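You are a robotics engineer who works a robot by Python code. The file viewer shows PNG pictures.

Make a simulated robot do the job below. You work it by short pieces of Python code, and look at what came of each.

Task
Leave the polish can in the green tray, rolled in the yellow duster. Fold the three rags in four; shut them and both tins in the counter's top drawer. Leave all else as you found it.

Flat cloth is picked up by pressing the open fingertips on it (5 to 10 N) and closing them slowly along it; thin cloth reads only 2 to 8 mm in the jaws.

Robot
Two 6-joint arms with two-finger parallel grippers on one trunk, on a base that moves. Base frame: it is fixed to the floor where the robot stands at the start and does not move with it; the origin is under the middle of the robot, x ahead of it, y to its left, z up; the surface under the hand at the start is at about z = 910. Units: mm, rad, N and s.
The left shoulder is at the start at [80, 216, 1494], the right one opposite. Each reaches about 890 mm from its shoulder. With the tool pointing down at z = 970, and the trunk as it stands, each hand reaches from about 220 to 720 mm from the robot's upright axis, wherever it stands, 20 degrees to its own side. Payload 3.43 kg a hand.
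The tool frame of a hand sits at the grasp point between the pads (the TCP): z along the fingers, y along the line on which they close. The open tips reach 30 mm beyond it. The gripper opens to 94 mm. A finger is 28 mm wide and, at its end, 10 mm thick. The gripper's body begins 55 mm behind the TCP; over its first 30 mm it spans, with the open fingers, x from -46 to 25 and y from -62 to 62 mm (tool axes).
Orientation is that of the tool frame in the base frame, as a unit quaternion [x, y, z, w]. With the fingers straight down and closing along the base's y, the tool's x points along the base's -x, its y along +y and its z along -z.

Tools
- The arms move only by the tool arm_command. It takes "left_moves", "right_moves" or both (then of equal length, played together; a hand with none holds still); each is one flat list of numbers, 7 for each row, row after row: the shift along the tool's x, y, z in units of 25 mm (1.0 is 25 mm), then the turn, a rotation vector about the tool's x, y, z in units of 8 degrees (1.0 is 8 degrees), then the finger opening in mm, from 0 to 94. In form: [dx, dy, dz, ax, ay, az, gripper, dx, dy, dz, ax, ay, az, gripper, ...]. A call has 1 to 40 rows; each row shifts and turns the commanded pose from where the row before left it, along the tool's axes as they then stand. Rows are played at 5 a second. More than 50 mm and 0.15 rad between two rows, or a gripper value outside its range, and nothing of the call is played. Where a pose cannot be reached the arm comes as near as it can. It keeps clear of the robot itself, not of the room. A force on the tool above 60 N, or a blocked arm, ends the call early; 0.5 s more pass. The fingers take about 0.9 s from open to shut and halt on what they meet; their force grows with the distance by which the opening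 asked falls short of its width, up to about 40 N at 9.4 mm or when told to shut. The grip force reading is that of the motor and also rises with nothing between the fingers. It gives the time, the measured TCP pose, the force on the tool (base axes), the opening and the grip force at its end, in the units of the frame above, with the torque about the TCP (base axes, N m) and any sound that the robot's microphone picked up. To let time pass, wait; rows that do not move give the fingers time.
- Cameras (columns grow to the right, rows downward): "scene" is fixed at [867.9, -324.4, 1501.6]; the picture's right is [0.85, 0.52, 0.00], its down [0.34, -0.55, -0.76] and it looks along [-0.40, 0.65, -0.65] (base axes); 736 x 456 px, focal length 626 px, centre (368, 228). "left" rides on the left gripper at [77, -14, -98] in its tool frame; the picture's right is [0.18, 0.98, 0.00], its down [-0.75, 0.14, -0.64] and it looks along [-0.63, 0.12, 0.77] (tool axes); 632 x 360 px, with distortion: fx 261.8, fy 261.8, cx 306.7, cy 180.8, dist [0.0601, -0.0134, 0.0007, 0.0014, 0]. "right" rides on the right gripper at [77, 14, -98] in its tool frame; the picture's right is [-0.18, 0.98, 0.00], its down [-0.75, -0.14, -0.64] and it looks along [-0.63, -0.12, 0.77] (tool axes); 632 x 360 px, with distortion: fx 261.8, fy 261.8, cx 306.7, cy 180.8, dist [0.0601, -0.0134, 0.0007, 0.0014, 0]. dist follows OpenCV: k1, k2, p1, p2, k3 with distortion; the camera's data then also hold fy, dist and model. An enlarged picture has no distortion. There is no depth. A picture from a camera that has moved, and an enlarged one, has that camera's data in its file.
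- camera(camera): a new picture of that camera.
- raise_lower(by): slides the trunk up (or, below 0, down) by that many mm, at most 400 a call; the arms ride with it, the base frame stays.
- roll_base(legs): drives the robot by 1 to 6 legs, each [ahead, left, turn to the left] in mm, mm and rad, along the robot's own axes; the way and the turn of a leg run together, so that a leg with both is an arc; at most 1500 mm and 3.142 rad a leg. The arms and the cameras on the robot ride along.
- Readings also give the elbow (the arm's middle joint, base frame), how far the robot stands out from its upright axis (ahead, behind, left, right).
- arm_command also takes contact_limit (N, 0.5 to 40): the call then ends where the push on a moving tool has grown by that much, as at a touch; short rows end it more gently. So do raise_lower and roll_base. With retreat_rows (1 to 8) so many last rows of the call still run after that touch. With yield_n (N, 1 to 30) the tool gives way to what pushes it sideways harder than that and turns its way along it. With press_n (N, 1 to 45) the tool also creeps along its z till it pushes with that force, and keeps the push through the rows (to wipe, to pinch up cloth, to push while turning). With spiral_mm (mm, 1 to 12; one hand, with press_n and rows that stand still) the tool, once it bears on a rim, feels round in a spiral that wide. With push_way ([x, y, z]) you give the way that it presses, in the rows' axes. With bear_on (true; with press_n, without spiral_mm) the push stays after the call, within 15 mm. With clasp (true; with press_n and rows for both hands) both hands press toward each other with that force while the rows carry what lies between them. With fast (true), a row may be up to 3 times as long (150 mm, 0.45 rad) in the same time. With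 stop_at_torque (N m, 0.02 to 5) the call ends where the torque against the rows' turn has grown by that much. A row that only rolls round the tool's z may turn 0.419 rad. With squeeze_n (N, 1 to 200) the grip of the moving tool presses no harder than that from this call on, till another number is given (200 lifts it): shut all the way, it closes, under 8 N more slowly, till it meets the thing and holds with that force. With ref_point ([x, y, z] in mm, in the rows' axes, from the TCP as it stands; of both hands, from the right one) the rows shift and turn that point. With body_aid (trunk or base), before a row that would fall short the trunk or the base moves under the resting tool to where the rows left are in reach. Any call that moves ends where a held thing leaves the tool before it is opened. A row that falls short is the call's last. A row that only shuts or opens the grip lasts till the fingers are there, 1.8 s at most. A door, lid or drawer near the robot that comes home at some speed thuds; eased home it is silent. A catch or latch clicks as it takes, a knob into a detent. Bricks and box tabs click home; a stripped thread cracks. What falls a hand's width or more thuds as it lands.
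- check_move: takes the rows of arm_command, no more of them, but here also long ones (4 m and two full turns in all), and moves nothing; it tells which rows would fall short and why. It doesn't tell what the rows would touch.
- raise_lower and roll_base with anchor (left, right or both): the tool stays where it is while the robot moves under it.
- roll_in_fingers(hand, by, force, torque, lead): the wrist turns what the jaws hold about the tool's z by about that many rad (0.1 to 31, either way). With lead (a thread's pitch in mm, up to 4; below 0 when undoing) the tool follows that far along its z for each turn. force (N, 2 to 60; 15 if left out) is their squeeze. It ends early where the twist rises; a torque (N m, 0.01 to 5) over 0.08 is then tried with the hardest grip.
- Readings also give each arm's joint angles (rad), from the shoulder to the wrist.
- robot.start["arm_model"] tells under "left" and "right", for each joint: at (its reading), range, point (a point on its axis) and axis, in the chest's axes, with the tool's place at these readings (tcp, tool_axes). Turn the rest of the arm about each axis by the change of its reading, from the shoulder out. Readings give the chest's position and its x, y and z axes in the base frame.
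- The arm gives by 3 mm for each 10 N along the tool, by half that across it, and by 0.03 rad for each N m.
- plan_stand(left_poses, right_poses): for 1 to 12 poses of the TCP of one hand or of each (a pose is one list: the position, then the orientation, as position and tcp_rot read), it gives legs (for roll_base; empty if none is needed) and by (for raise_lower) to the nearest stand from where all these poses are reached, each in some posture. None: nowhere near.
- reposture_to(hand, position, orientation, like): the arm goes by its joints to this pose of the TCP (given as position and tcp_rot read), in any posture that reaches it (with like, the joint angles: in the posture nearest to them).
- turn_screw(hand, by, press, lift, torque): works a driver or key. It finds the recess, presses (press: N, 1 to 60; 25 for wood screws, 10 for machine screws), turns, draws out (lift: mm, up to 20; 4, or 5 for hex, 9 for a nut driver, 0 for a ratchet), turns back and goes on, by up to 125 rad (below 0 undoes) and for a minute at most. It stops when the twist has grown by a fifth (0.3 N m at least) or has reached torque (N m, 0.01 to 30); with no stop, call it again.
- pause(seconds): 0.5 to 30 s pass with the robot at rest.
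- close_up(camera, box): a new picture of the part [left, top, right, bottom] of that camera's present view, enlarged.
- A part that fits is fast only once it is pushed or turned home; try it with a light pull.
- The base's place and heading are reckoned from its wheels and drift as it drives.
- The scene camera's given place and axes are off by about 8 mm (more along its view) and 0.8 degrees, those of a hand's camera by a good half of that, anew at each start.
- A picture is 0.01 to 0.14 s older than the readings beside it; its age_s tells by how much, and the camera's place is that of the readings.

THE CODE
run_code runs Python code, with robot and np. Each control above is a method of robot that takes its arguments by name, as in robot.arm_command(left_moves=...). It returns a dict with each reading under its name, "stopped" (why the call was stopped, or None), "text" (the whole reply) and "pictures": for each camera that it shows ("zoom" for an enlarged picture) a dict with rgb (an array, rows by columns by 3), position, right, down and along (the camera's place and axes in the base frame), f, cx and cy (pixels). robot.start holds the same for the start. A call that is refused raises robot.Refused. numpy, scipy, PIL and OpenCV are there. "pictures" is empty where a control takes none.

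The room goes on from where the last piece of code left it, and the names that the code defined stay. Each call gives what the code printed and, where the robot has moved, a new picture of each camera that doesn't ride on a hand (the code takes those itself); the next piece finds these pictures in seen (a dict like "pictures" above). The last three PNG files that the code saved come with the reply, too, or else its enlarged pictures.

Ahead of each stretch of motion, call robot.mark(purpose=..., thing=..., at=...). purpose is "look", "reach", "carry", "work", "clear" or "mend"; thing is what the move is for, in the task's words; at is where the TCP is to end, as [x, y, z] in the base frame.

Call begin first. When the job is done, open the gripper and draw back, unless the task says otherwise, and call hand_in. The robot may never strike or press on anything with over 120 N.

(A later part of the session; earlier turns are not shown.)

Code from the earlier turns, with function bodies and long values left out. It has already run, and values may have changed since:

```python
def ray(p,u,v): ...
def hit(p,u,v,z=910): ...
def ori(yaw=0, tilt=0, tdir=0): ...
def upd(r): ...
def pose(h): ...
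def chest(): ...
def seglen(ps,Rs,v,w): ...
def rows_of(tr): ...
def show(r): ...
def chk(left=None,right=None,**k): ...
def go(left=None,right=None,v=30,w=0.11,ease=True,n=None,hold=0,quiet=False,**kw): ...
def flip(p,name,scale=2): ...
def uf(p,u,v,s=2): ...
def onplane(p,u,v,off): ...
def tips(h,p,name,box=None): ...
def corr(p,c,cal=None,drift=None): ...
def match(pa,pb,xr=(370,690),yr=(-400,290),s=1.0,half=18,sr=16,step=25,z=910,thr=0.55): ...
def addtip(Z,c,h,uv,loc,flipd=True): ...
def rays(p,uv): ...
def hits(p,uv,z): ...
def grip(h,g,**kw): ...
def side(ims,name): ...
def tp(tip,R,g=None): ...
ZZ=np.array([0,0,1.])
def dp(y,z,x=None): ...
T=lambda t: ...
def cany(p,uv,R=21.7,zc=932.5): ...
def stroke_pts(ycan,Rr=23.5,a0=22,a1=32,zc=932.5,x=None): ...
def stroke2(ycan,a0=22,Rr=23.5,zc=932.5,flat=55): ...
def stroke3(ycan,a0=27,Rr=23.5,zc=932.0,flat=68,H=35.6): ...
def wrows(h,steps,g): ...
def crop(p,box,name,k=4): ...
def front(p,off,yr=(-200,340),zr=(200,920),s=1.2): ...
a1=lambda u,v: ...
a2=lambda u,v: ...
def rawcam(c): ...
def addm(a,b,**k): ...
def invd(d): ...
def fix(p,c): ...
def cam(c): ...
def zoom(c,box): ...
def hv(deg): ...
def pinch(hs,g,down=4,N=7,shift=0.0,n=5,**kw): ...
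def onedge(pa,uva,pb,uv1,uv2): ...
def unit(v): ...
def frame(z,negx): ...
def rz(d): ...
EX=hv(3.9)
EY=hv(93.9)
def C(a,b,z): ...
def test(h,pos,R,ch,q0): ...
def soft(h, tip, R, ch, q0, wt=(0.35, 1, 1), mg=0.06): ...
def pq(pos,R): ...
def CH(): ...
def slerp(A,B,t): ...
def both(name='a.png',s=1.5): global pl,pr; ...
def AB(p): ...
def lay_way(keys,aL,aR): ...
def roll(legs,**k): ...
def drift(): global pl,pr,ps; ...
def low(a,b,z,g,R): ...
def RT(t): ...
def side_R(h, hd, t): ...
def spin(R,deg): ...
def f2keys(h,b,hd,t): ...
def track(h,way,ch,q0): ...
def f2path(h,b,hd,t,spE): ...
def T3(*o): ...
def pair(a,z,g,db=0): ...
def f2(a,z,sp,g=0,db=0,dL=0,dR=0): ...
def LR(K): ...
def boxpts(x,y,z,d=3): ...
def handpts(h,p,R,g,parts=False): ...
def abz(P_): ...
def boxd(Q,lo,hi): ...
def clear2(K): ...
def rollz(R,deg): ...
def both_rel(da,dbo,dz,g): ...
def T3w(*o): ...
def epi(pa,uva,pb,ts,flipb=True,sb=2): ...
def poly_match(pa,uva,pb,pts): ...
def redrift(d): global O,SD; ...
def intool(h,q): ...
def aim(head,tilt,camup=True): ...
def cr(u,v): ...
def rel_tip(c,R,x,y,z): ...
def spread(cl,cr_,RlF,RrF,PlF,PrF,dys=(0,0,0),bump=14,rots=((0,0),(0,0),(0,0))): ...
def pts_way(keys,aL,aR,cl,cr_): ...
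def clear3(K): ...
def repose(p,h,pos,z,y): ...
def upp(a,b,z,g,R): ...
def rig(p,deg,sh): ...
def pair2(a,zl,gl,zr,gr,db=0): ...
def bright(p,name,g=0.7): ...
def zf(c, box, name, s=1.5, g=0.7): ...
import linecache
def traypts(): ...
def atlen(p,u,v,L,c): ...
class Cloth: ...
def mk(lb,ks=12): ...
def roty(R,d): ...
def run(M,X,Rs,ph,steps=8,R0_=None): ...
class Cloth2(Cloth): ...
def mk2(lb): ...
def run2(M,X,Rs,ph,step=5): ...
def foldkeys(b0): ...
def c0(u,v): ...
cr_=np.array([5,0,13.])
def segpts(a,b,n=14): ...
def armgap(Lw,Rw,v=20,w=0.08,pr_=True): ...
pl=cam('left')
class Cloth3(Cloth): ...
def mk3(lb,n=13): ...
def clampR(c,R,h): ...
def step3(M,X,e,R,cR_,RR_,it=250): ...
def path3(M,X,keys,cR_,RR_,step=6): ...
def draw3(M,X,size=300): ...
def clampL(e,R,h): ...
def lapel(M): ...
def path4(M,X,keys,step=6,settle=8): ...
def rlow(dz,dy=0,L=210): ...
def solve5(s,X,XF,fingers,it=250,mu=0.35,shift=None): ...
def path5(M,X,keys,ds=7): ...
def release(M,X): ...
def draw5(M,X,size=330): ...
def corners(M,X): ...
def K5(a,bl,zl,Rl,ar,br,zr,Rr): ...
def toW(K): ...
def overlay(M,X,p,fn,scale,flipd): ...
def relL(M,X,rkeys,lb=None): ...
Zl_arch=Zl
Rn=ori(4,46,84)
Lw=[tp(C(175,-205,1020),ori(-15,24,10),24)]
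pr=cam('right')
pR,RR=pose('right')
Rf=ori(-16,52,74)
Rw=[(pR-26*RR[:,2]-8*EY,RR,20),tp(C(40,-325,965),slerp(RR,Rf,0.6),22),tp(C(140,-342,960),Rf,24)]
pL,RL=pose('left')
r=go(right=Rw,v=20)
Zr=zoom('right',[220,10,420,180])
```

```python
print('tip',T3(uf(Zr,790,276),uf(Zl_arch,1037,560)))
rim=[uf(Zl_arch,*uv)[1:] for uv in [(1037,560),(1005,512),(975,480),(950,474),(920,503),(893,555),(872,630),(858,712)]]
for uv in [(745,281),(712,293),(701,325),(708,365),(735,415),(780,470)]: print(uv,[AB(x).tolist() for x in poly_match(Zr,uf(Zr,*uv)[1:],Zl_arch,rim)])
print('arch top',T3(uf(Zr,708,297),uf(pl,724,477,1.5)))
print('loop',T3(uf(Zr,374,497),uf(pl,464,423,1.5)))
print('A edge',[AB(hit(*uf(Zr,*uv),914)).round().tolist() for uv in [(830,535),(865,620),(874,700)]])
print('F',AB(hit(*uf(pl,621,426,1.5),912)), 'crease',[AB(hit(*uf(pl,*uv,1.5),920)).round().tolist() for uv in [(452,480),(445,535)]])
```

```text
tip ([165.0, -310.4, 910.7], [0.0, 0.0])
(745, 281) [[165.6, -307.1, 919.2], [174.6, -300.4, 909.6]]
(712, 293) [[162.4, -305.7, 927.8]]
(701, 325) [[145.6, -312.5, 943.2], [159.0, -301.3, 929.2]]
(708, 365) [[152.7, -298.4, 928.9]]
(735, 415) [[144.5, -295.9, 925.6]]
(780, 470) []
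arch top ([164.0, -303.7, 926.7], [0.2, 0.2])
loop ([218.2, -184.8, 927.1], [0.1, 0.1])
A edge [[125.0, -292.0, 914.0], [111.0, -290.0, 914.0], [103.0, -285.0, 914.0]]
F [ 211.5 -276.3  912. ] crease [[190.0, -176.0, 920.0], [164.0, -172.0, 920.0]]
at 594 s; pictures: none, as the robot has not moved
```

```python
Rf=ori(-16,60,74); u_=np.array([np.cos(np.radians(70)),np.sin(np.radians(70))]); c_=np.array([149.5,-297.3])
def lw(s,z,g): return low(*(c_+s*u_),z,g,Rf)
W=[lw(-22,930,22),lw(-10,920.2,22),lw(2,920,22),lw(12,920.3,22)]
r=chk(right=W,v=7); pL,RL=pose('left'); clear2([((pL,RL,24),w) for w in W])
if 'every row' in r['text']:
    r=go(right=W[:2],v=12,quiet=True); print(r['stopped'],r['right_wrist_force'])
    r=go(right=W[2:],v=6,contact_limit=8)
    Zr=zoom('right',[240,40,390,170]); bright(Zr,'a.png',0.6)
    Zl=zf('left',(560,360,900,540),'b.png')
```

```text
13 rows: every row is in reach
hands 94 slab 11.8 over top 12
hands 90 slab 2.0 over top 2
hands 82 slab 1.8 over top 2
hands 75 slab 2.1 over top 2
None [0.6, -0.9, -2.0]
right miss [-0.1 -0.1 -0.1] ang 0.3
t 597.2 stopped: None chest [-78.6, -233.5, 1504.7]
  left [549.8, -191.1, 1048.0] z [0.4, 0.07, -0.91] y [0.22, 0.96, 0.17] F [0.3, -1.3, -0.4] open 24.5 gf 0.1
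  right [540.4, -290.9, 945.2] z [0.23, 0.83, -0.5] y [0.14, 0.48, 0.87] F [2.8, -1.5, -2.2] open 23.8 gf 0.0
   right joints allow a turn about the tool's z of [3.142, -2.618]
   stops so far 2
at 597 s; pictures: scene, a.png, b.png
```

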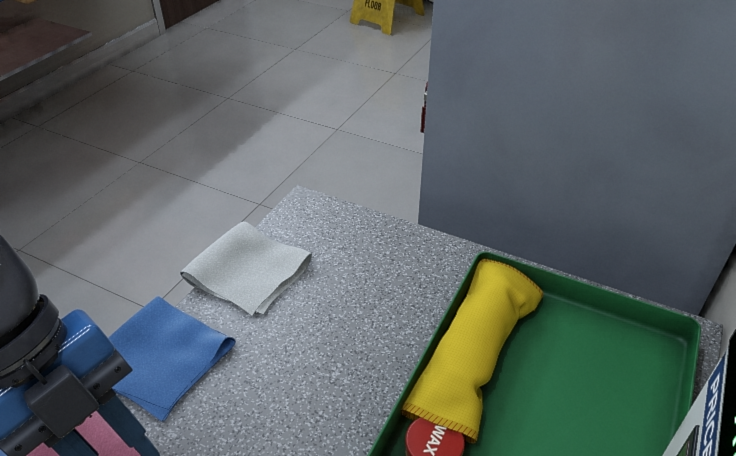

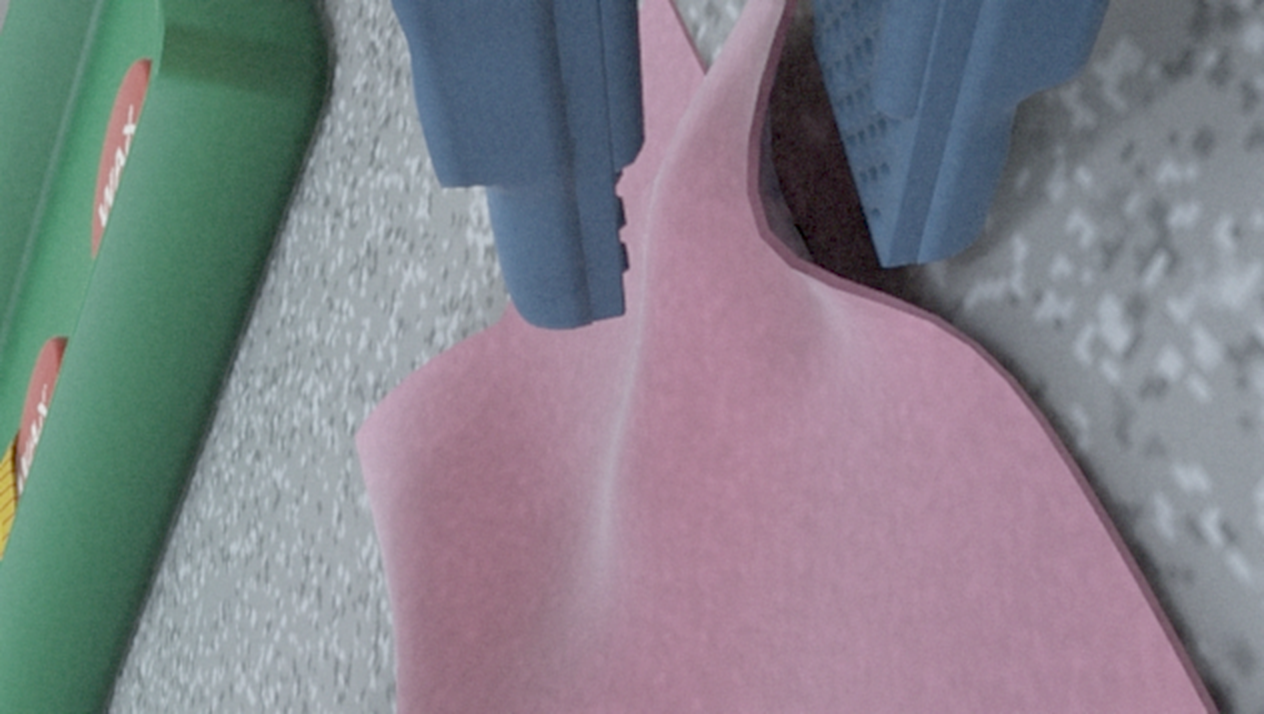

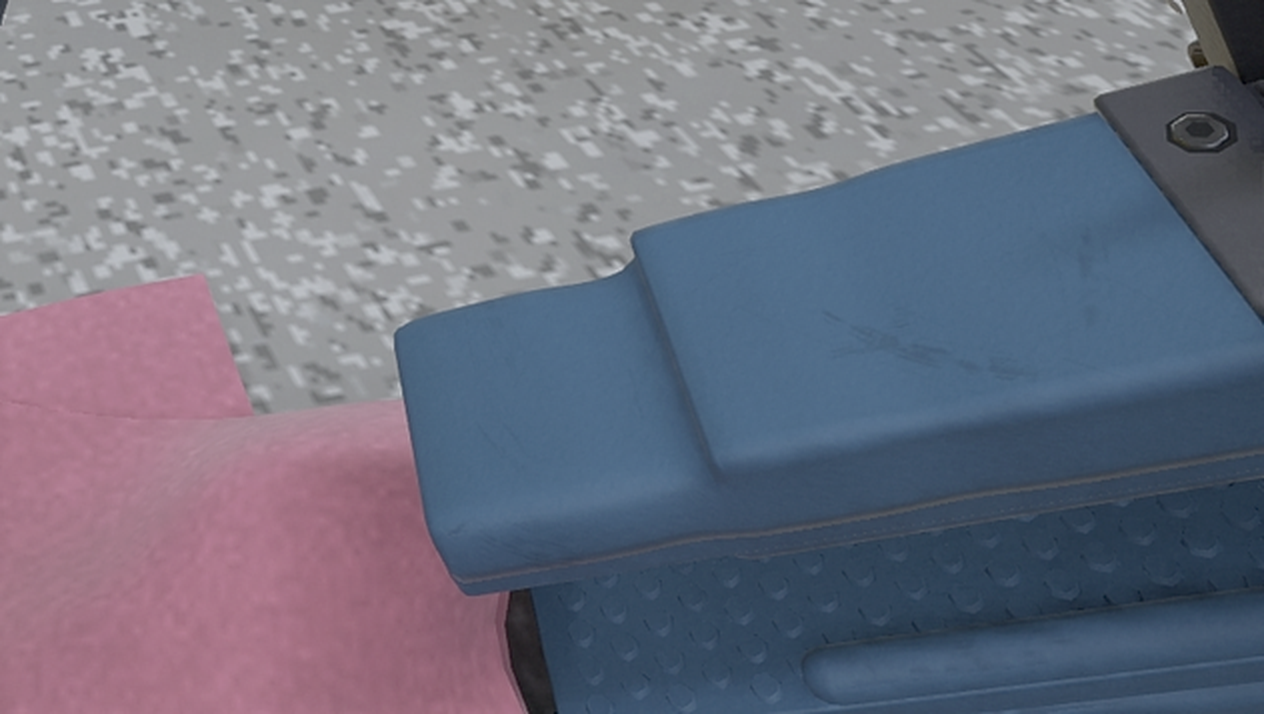

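```python
rimR=[uf(Zr,*uv)[1:] for uv in [(790,0),(768,70),(755,150),(756,205),(768,240),(830,285),(930,315)]]
for uv in [(510,595),(505,630),(511,670),(524,710)]:
    m=poly_match(Zl,uf(Zl,*uv)[1:],Zr,rimR); print(uv,[(AB(x).tolist(),intool('right',x).tolist()) for x in m])
print('low part',[(AB(hit(*uf(Zr,*uv),z)).tolist(),intool('right',hit(*uf(Zr,*uv),z)).tolist()) for uv,z in (((930,315),914),((870,295),920))])
Z2=zoom('right',[250,90,370,220]); bright(Z2,'a.png',0.6)
```

```text
(510, 595) [([150.7, -281.2, 929.1], [4.1, -1.9, 28.8])]
(505, 630) [([147.8, -278.9, 928.1], [7.7, -2.2, 30.3])]
(511, 670) [([145.0, -278.4, 925.4], [10.5, -4.8, 31.3])]
(524, 710) [([142.0, -278.3, 923.2], [13.3, -7.2, 31.6]), ([141.9, -278.3, 923.3], [13.4, -7.1, 31.5])]
low part [([136.9, -279.6, 914.0], [17.6, -16.7, 33.7]), ([139.4, -279.4, 920.0], [15.3, -10.9, 31.5])]
at 597 s; pictures: a.png
```

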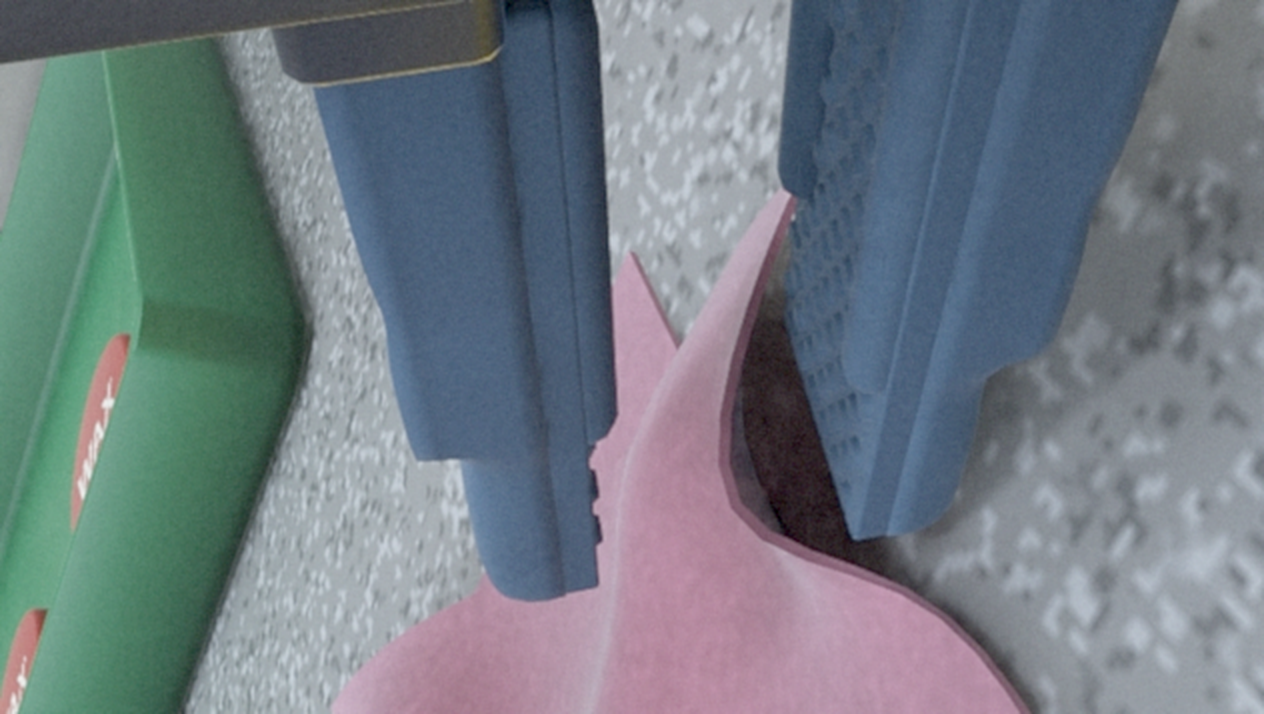

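```python
pR,RR=pose('right')
r=go(right=[(pR+2*RR[:,2]-2*RR[:,0]+0.5*ZZ,RR,12),(pR+3*RR[:,2]-3*RR[:,0]+0.5*ZZ,RR,0)],n=4,ease=False,hold=2)
Z2=zoom('right',[250,70,370,200]); bright(Z2,'a.png',0.6)
Zl=zf('left',(440,360,900,540),'b.png')
```

```text
right miss [-0.3 -0.1 -0.4] ang 0.4
t 599.0 stopped: None chest [-78.7, -233.5, 1504.7]
  left [549.8, -191.1, 1048.1] z [0.4, 0.07, -0.91] y [0.22, 0.96, 0.17] F [0.3, -1.2, -0.5] open 24.5 gf 0.1
  right [543.7, -289.3, 943.8] z [0.24, 0.84, -0.5] y [0.14, 0.48, 0.87] F [1.5, -1.1, -2.9] open 1.9 gf 39.9
   left_mean force [0.31, -1.26, -0.46]
   right_mean force [1.4, -1.23, -2.92]
   right joints allow a turn about the tool's z of [3.142, -2.618]
   stops so far 2
at 599 s; pictures: scene, a.png, b.png
```

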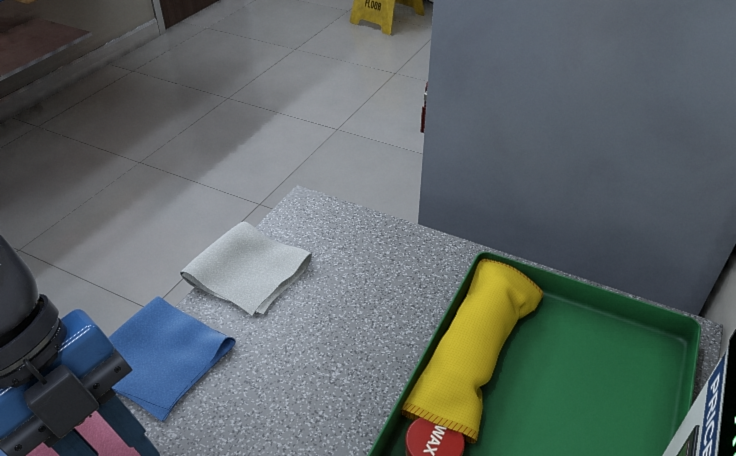

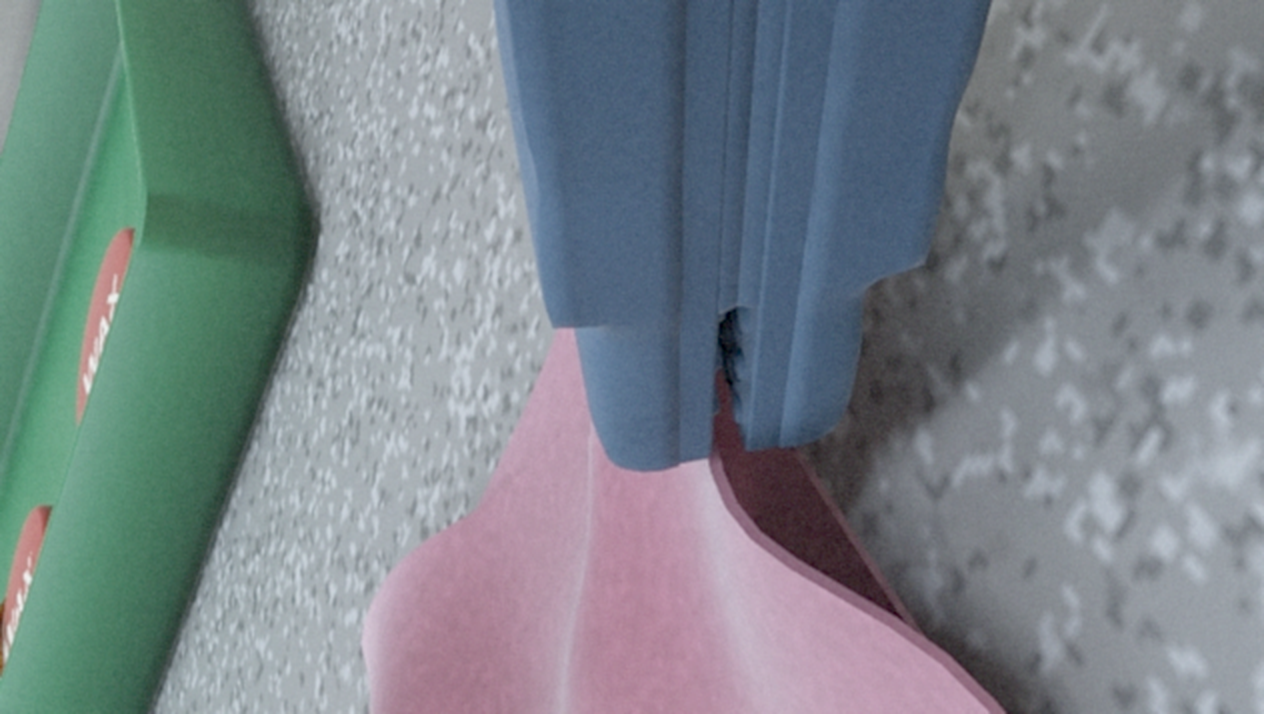

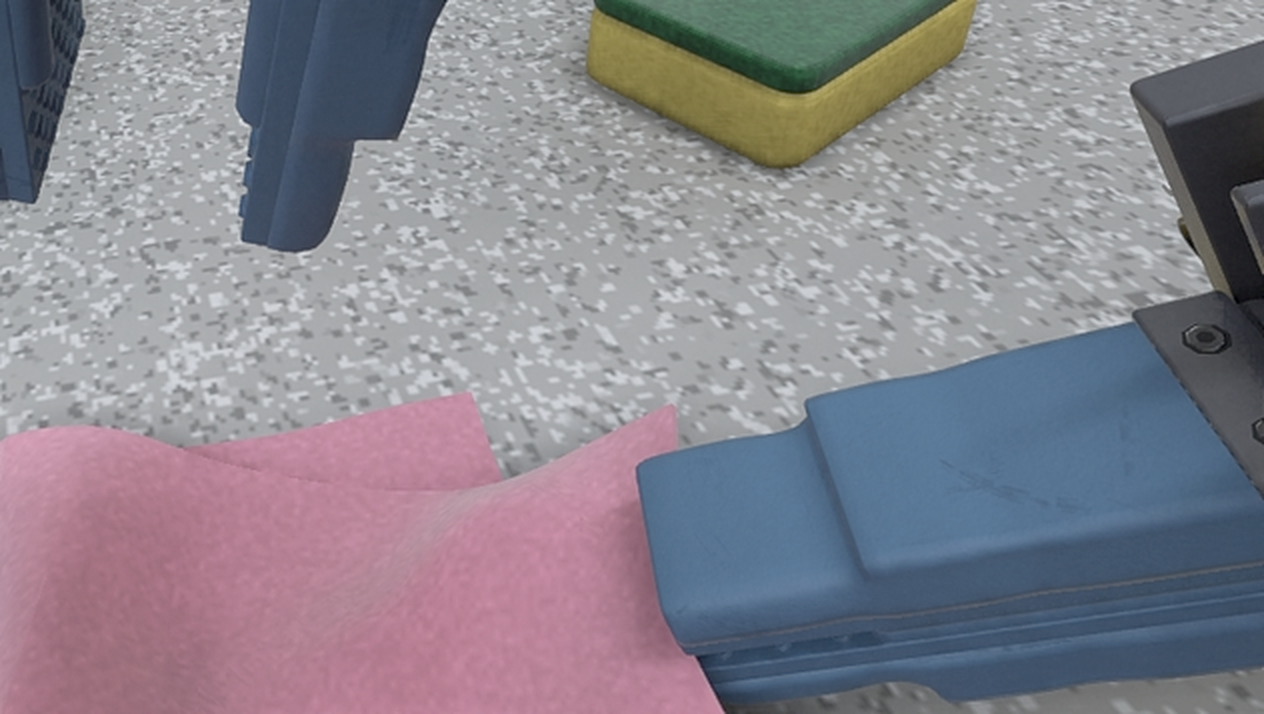

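```python
pR,RR=pose('right'); pL,RL=pose('left')
d=ray(*uf(Zl,675,405)); o=Zl['position']; q=o+d*((pR-o)@RR[:,1])/(d@RR[:,1]); cq=intool('right',q); print('corner',AB(q),cq)
print('F',AB(hit(*uf(Zl,471,393),912)))
Rq=ori(-10,53,76)
def cw(a,b,z,R,g=0): return (C(a,b,z)-R@cq,R,g)
Rw=[cw(186,-268,958,slerp(RR,Rq,0.5)),cw(198,-236,980,Rq),cw(206,-255,960,Rq),cw(211,-273,929,Rq)]
Lw=[(pL+20*EY,RL,24),(pL+40*EY,RL,24),(pL+41*EY,RL,24),(pL+42*EY,RL,24)]
r=chk(Lw,Rw,v=12); clear2(list(zip(Lw,Rw))); g_=armgap(Lw,Rw,v=12)
if 'every row' in r['text'] and min(g_)>115 and abs(cq[0]+25)<10:
    r=go(Lw,Rw,v=11)
    both(); Zl=zf('left',(500,340,900,540),'b.png')
```

```text
corner [ 188.  -295.9  932.2] [-33.1  -0.   23.4]
F [ 214.5 -268.5  912. ]
14 rows: every row is in reach
hands 48 slab 34.7 over top 35
hands 22 slab 55.4 over top 55
hands 51 slab 35.4 over top 35
hands 87 slab 4.4 over top 4
gap [202, 199, 192, 185, 177, 168, 159, 152, 152, 164, 178, 189, 200, 208, 213]
left miss [ 0.5 -0.4 -0.3] ang 0.0
right miss [ 0.1  0.2 -0. ] ang 0.4
t 602.6 stopped: None chest [-78.7, -233.4, 1504.7]
  left [547.4, -149.6, 1047.8] z [0.4, 0.07, -0.91] y [0.22, 0.96, 0.17] F [1.0, -0.6, 0.2] open 24.5 gf 0.0
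  right [565.7, -265.7, 941.2] z [0.2, 0.77, -0.6] y [0.08, 0.6, 0.79] F [1.9, 0.2, -1.0] open 1.9 gf 40.2
   left joints allow a turn about the tool's z of [2.967, -2.967]
   right joints allow a turn about the tool's z of [3.491, -2.618]
   stops so far 2
at 603 s; pictures: scene, a.png, b.png
```

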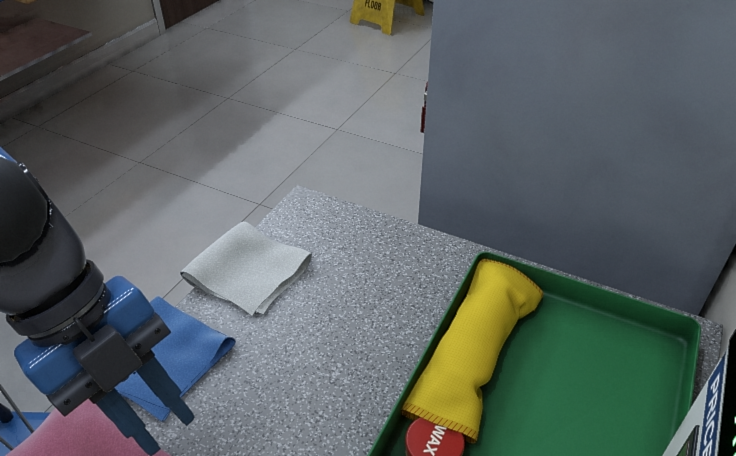

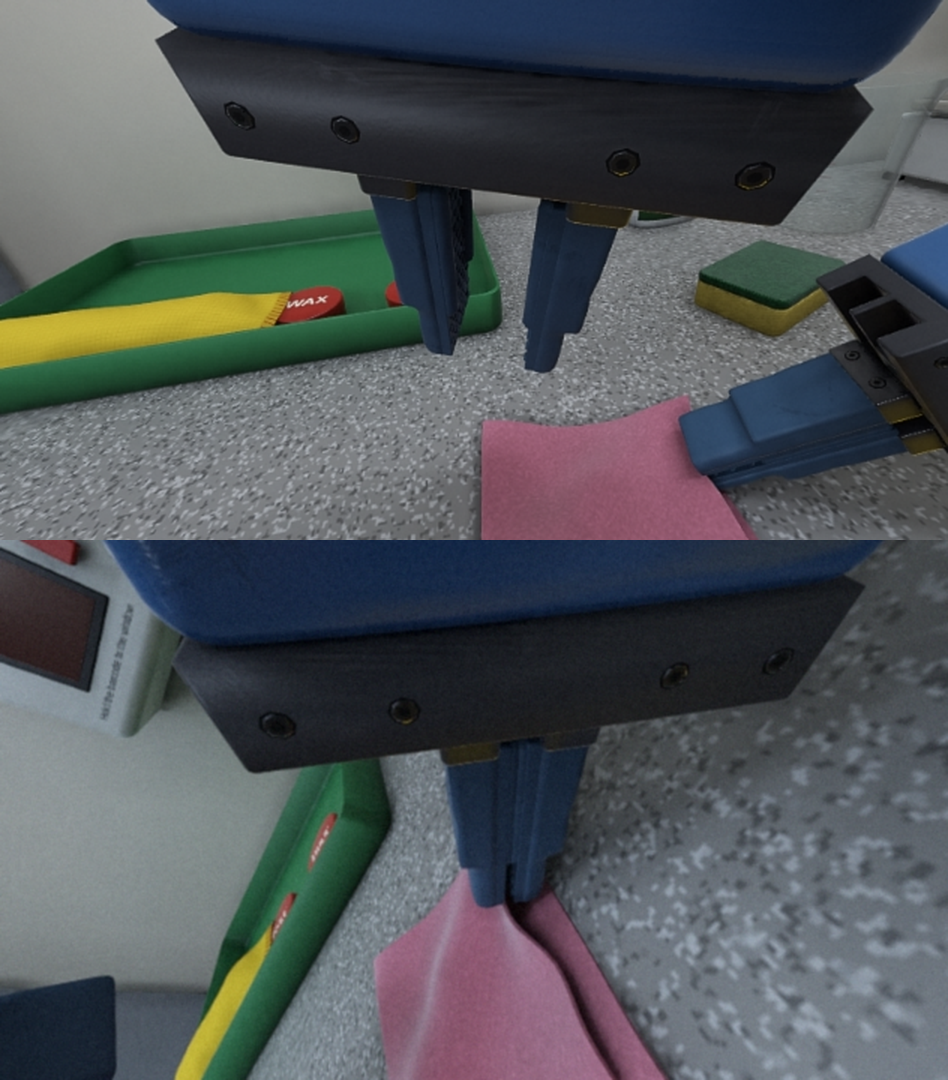

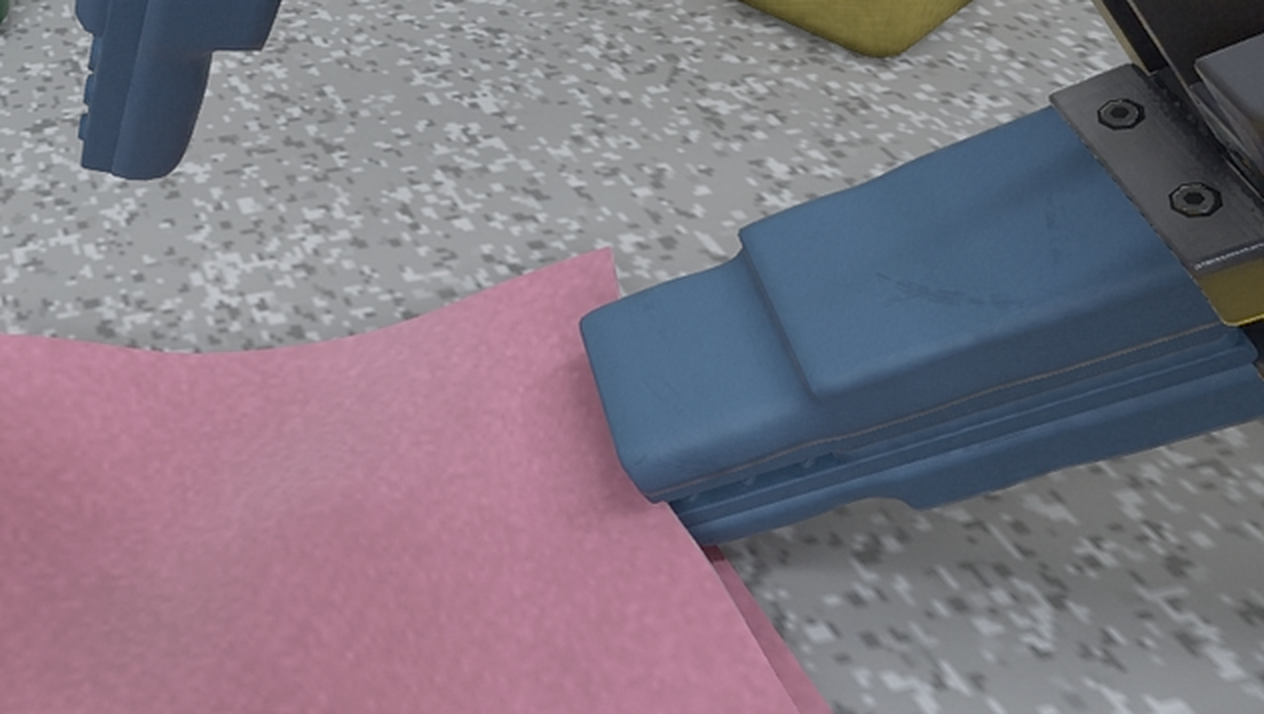

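```python
for nm,uv,z in (('top',(583,1030),916),('top',(610,1075),916),('bot',(620,1010),912),('bot',(660,1075),912),('bot',(555,893),912),('loop',(375,958),926)): print(nm,AB(hit(*uf(pr,uv[0],uv[1]-540,1.5),z)))
print('loop',T3(uf(pr,375,958-540,1.5),uf(pl,483,421,1.5)))
```

```text
top [ 123. -255.  916.]
top [ 111.1 -256.3  916. ]
bot [ 121.9 -266.2  912. ]
bot [ 105.9 -266.4  912. ]
bot [ 163.9 -268.   912. ]
loop [ 218.1 -160.9  926. ]
loop ([222.9, -154.5, 922.3], [0.7, 0.7])
at 603 s; pictures: none, as the robot has not moved
```

```python
pR,RR=pose('right'); pL,RL=pose('left')
r=go(right=[(pR-6*EY+0.5*ZZ,RR,0),(pR-7*EY+5.5*ZZ,RR,12)],n=4,ease=False,quiet=True)
bc=-205; bR,bL=bc-29,bc+29
RgL=rollz(side_R('left',38,62),-8); RgR=rollz(side_R('right',42,62),10)
Rw=[(pR-26*EY+9*ZZ-4*EX,RR,14),tp(C(120,-320,965),slerp(RR,RgR,0.3),26),tp(C(10,-305,965),slerp(RR,RgR,0.7),44),tp(C(-68,-270,935),RgR,58)]
Lw=[(pL+2*EY,RL,26),tp(C(120,-150,1020),slerp(RL,RgL,0.3),34),tp(C(10,-135,995),slerp(RL,RgL,0.7),46),tp(C(-68,-135,945),RgL,58)]
OBS=[((-27,45,905),(112,182,938)),((-29,-122,905),(100,12,935))]
r=chk(Lw,Rw,v=22); clear3(list(zip(Lw,Rw))); g_=armgap(Lw,Rw)
clear3([pair2(-12,874,64,874,64),pair(-12,914,0)])
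```

```text
27 rows: every row is in reach
hands 99 slab 7.8 obs [206, 108]
hands 119 slab 37.2 obs [170, 77]
hands 130 slab 35.4 obs [104, 32]
hands 99 slab 66.7 obs [84, 39]
gap [215, 221, 230, 233, 236, 238, 240, 242, 243, 245, 246, 247, 248, 249, 249, 250, 251, 252, 253, 254, 254, 255, 256, 256, 257, 257, 258, 257, 257, 256, 256, 255, 253, 252, 251, 249, 249]
hands 9 slab 3.9 obs [60, 0]
hands 32 slab 4.1 obs [65, 16]
at 604 s; pictures: scene
```

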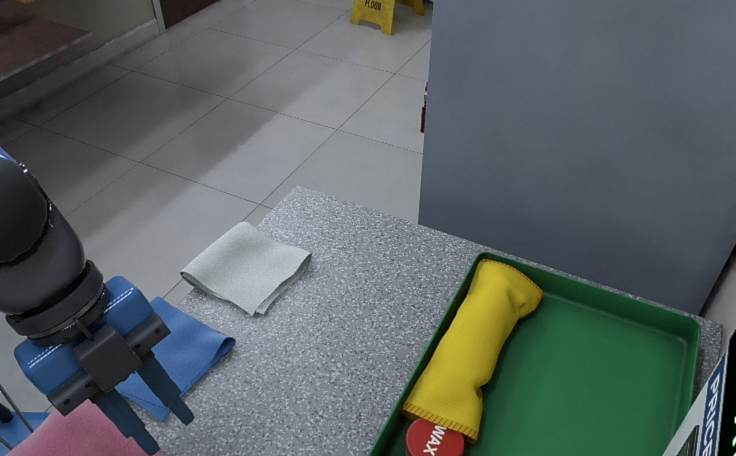

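```python
robot.mark(purpose='reach',thing='pink rag, second fold',at=[float(x) for x in Rw[-1][0]])
r=go(right=Rw[:1],v=12,ease=False,quiet=True)
r=go(Lw[1:],Rw[1:],v=22)
both(); Zl=zoom('left',[230,10,430,170]); bright(Zl,'b.png'); Zr=zoom('right',[180,0,380,170]); bright(Zr,'c.png',0.6)
```

```text
left miss [0.1 1.1 1. ] ang 0.2
right miss [-0.3 -0.7  0. ] ang 0.2
t 610.7 stopped: None chest [-78.8, -233.3, 1504.7]
  left [292.9, -119.8, 960.1] z [0.73, -0.49, -0.47] y [0.47, -0.14, 0.87] F [2.3, 1.2, 1.1] open 57.1 gf 0.0
  right [305.2, -290.1, 949.1] z [0.62, 0.64, -0.47] y [-0.45, -0.21, -0.87] F [2.2, -4.4, 0.4] open 58.8 gf 0.1
   left joints allow a turn about the tool's z of [0.175, -5.76]
   right joints allow a turn about the tool's z of [5.76, -0.175]
   stops so far 2
at 611 s; pictures: scene, a.png, b.png, c.png
```

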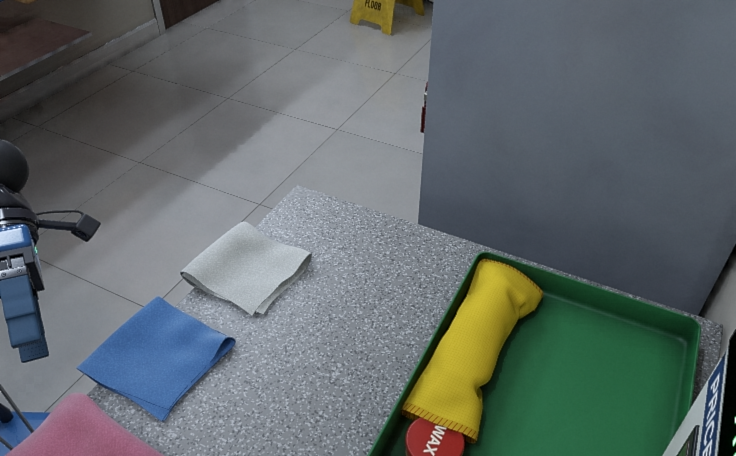

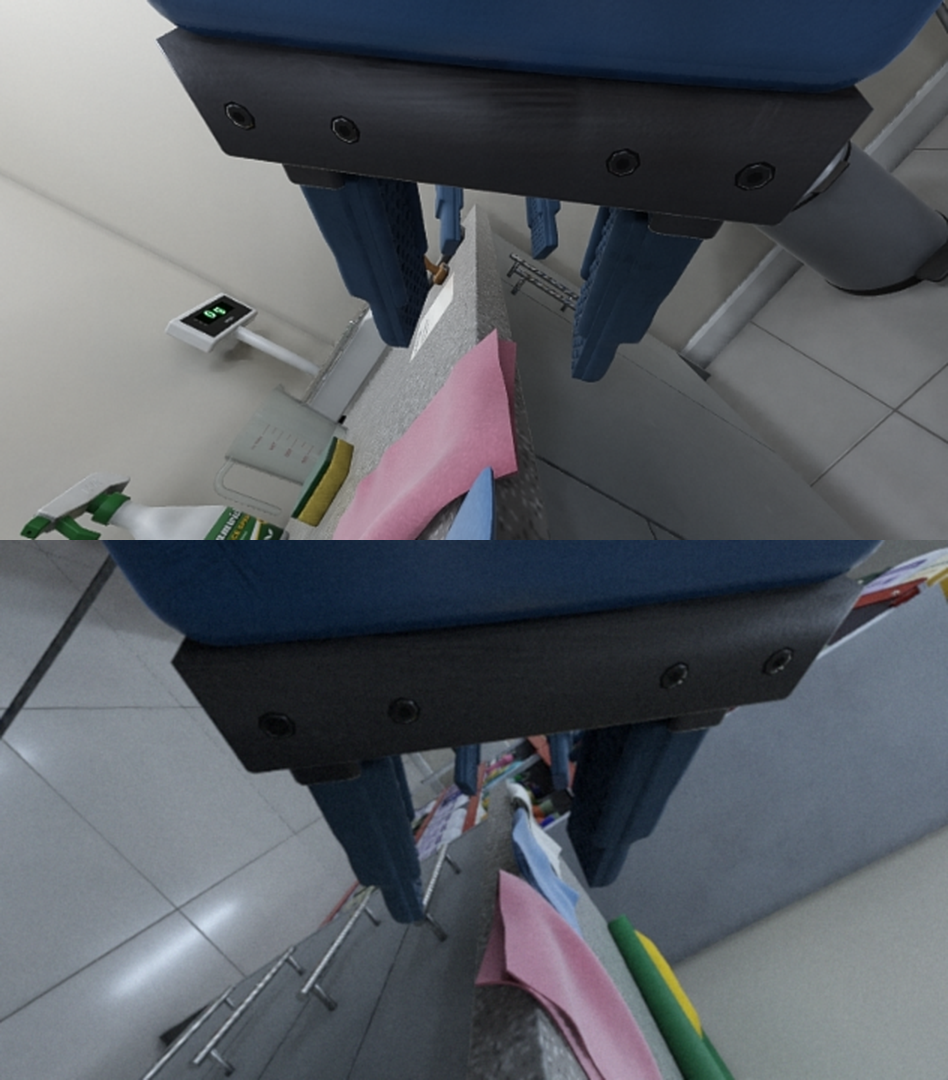

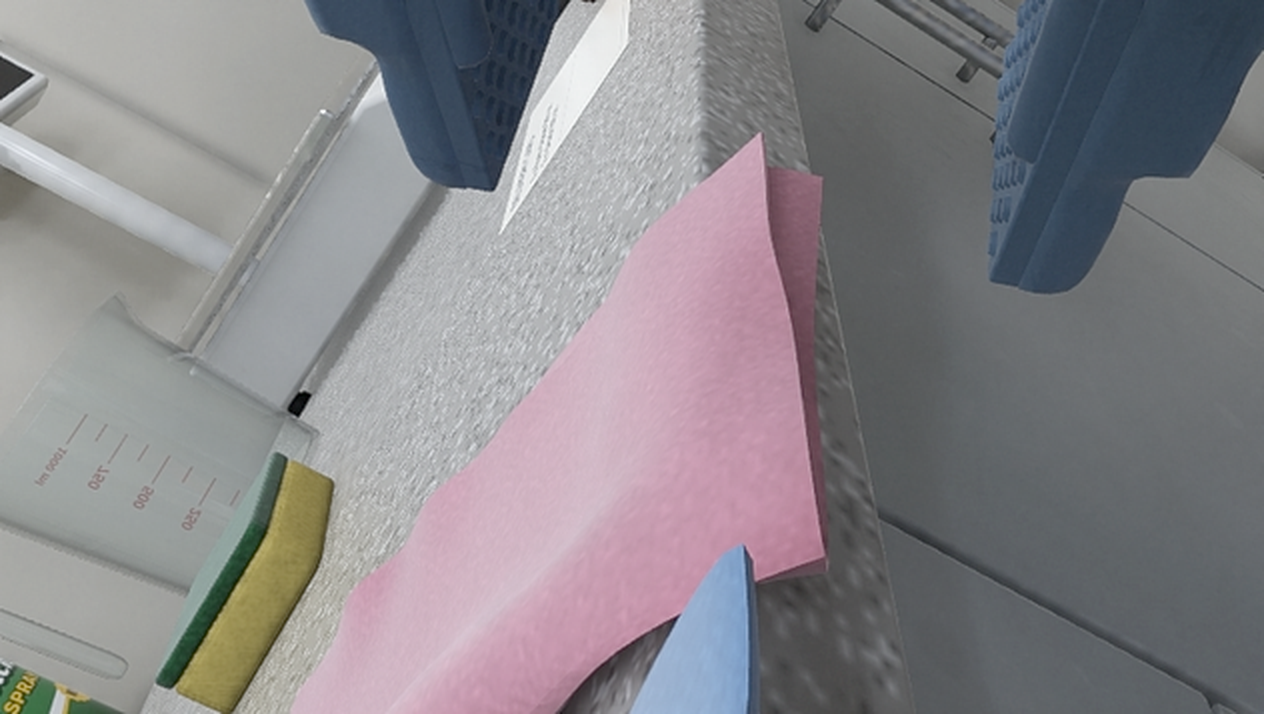

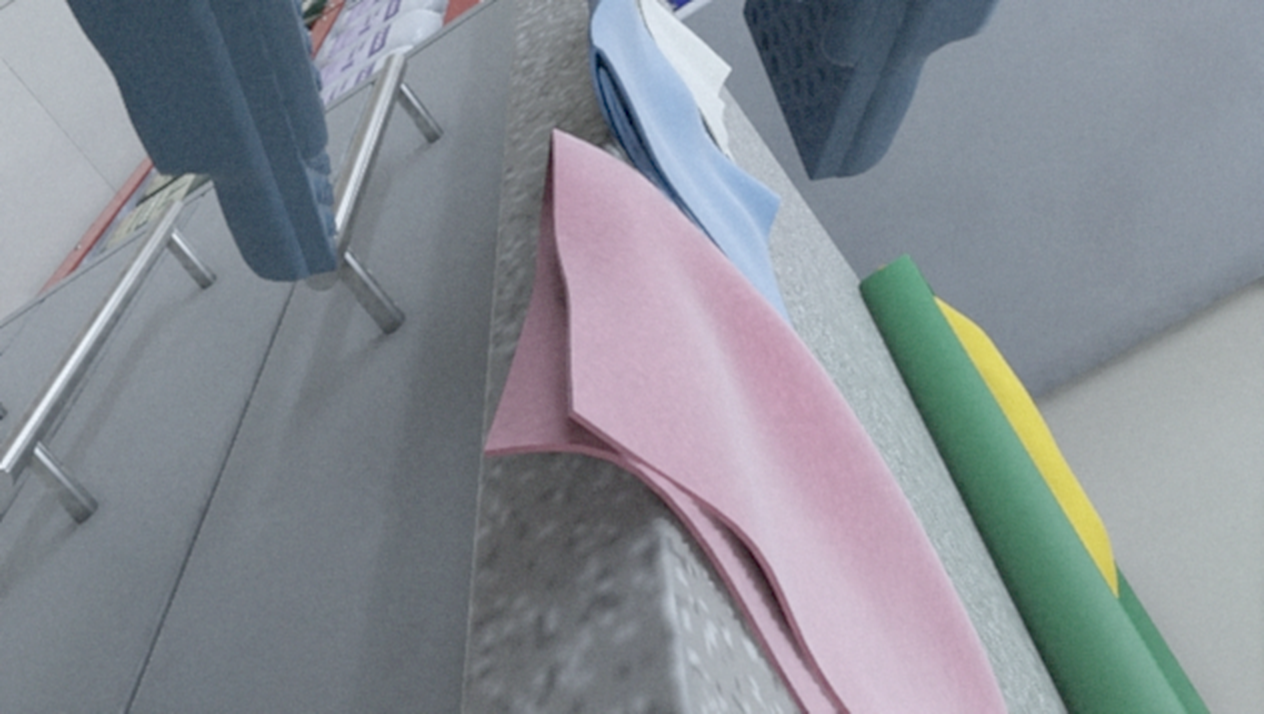

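```python
print('top corner',T3(uf(Zl,760,133),uf(Zr,571,416)))
print('bot corner',T3(uf(Zl,822,177),uf(Zr,486,451)))
print('loop end',T3(uf(Zl,826,563),uf(Zr,555,130)))
topR=[uf(Zr,*uv)[1:] for uv in [(571,416),(570,350),(566,280),(557,230),(553,170),(555,130)]]
botR=[uf(Zr,*uv)[1:] for uv in [(486,451),(510,375),(532,290),(543,210),(551,150)]]
for uv in [(770,220),(790,320),(803,420),(815,510)]: print('top',[AB(x).tolist() for x in poly_match(Zl,uf(Zl,*uv)[1:],Zr,topR)])
for uv in [(817,260),(815,350),(820,450)]: print('bot',[AB(x).tolist() for x in poly_match(Zl,uf(Zl,*uv)[1:],Zr,botR)])
print('edge R',[AB(hit(*uf(Zr,*uv),909)).tolist() for uv in [(672,600),(677,700)]],[AB(hit(*uf(Zr,*uv),870)).tolist() for uv in [(468,700),(480,520),(500,200)]])
print('edge L',[AB(hit(*uf(Zl,*uv),909)).tolist() for uv in [(700,150),(703,20)]],[AB(hit(*uf(Zl,*uv),870)).tolist() for uv in [(913,700),(870,470),(790,70)]])
print('blue corner',T3(uf(Zl,745,548),uf(Zr,594,45)))
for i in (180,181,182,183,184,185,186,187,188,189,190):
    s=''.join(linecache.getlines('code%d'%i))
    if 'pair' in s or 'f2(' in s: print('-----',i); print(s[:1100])
```

```text
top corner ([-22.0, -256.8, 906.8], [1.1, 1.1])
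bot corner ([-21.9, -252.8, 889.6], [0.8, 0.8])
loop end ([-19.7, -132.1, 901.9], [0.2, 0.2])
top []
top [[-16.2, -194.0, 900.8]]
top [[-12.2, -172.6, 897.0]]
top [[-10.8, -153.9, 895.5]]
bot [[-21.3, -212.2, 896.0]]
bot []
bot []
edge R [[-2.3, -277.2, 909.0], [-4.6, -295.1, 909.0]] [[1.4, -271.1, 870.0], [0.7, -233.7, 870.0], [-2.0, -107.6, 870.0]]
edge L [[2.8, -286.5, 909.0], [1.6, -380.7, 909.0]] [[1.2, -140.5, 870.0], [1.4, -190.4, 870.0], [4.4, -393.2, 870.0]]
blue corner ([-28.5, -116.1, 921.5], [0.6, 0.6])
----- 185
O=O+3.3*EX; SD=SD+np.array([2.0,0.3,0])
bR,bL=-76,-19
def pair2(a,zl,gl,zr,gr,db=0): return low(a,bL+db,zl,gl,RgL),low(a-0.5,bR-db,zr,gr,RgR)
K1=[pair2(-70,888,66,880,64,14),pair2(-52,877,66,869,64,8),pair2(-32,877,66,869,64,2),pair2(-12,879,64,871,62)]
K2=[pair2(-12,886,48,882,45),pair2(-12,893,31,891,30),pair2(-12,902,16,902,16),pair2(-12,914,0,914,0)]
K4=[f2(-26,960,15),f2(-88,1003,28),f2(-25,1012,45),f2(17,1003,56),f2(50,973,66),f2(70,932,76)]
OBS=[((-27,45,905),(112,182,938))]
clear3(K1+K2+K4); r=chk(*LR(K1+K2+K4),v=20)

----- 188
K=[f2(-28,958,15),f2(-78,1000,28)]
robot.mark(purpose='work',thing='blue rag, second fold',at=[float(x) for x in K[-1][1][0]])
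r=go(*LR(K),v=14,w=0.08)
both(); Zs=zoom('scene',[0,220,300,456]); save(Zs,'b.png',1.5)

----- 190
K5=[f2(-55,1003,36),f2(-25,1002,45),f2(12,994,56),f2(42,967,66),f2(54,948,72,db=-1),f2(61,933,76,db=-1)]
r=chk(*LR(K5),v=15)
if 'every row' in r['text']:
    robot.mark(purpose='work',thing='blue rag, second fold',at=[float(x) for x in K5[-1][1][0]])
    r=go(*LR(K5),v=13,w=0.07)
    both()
at 611 s; pictures: none, as the robot has not moved
```

```python
OBS=[((-27,45,905),(112,182,938)),((-30,-118,905),(100,12,931))]
bR,bL=-225,-167
for hd,t,ro in ((38,62,-8),(38,58,-6),(34,60,-4),(30,60,0),(36,56,-4)):
    RgL=rollz(side_R('left',hd,t),ro)
    K1=[pair2(-70,890,58,880,62,14),pair2(-52,883,58,872,62,8),pair2(-32,881,58,871,62,2),pair2(-12,882,56,872,60)]
    K2=[pair2(-12,889,42,883,45),pair2(-12,896,28,892,30),pair2(-12,904,15,903,16),pair2(-12,914,0,914,0)]
    K4=[f2(-28,958,15),f2(-80,1000,28),f2(-25,1002,45),f2(12,994,56),f2(42,967,66),f2(61,933,76)]
    print(hd,t,ro); clear3(K1[2:]+K2[1:2]+K2[-1:]+K4[-1:]); r=chk(*LR(K1+K2+K4),v=30,w=0.14)
```

```text
38 62 -8
hands 16 slab 13.2 obs [63, 19]
hands 12 slab 3.9 obs [54, 2]
hands 21 slab 3.9 obs [56, 9]
hands 32 slab 4.5 obs [58, 14]
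hands 32 slab 12.0 obs [66, 27]
17 rows: every row is in reach
38 58 -6
hands 11 slab 13.2 obs [65, 20]
hands 8 slab 3.8 obs [55, 4]
hands 19 slab 3.8 obs [56, 10]
hands 31 slab 4.5 obs [58, 14]
hands 31 slab 12.0 obs [66, 27]
17 rows: every row is in reach
34 60 -4
hands 12 slab 13.2 obs [72, 28]
hands 9 slab 3.9 obs [63, 12]
hands 19 slab 3.9 obs [64, 17]
hands 31 slab 4.5 obs [65, 17]
hands 31 slab 12.0 obs [73, 28]
17 rows: every row is in reach
30 60 0
hands 10 slab 13.2 obs [79, 29]
hands 7 slab 3.9 obs [71, 19]
hands 18 slab 3.9 obs [71, 19]
hands 30 slab 4.5 obs [71, 19]
hands 31 slab 12.0 obs [80, 29]
17 rows: every row is in reach
36 56 -4
hands 8 slab 13.2 obs [69, 25]
hands 5 slab 3.9 obs [61, 8]
hands 18 slab 3.9 obs [61, 15]
hands 31 slab 4.5 obs [62, 16]
hands 31 slab 12.0 obs [70, 28]
17 rows: every row is in reach
at 611 s; pictures: scene
```

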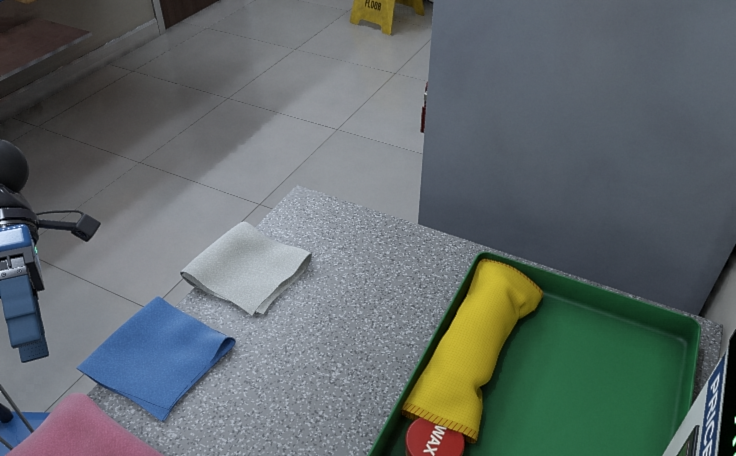

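```python
RgL=rollz(side_R('left',34,62),-4)
K1=[pair2(-72,890,60,882,62,16),pair2(-52,880,61,872,63,8),pair2(-32,879,61,871,63,3),pair2(-12,880,60,872,61,1)]
K2=[pair2(-12,887,45,883,45,1),pair2(-12,895,30,892,30),pair2(-12,903,16,903,16),pair2(-12,914,0,914,0)]
clear3(K1+K2); r=chk(*LR(K1+K2),v=15)
if 'every row' in r['text']:
    robot.mark(purpose='reach',thing='pink rag, second fold',at=[float(x) for x in K1[-1][1][0]])
    r=go(*LR(K1),v=11)
    Zl=zoom('left',[230,20,410,170]); bright(Zl,'b.png'); Zr=zoom('right',[210,20,390,170]); bright(Zr,'c.png',0.6)
```

```text
hands 40 slab 42.9 obs [88, 36]
hands 24 slab 21.2 obs [78, 33]
hands 15 slab 14.1 obs [71, 28]
hands 12 slab 3.9 obs [62, 11]
hands 16 slab 3.9 obs [62, 14]
hands 20 slab 3.9 obs [64, 17]
hands 25 slab 3.9 obs [64, 17]
hands 31 slab 4.5 obs [65, 17]
11 rows: every row is in reach
left miss [-0.3  0.6 -0. ] ang 0.8
right miss [ 0.   0.4 -0.6] ang 0.4
t 613.6 stopped: None chest [-78.8, -233.4, 1504.7]
  left [362.9, -154.3, 920.9] z [0.76, -0.45, -0.47] y [0.44, -0.18, 0.88] F [-0.2, 0.0, 0.5] open 60.2 gf 0.1
  right [371.7, -234.8, 912.4] z [0.62, 0.63, -0.47] y [-0.44, -0.21, -0.87] F [2.4, -2.3, -0.4] open 61.9 gf 0.1
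   left joints allow a turn about the tool's z of [0.349, -5.585]
   right joints allow a turn about the tool's z of [5.585, -0.349]
   stops so far 2
at 614 s; pictures: scene, b.png, c.png
```

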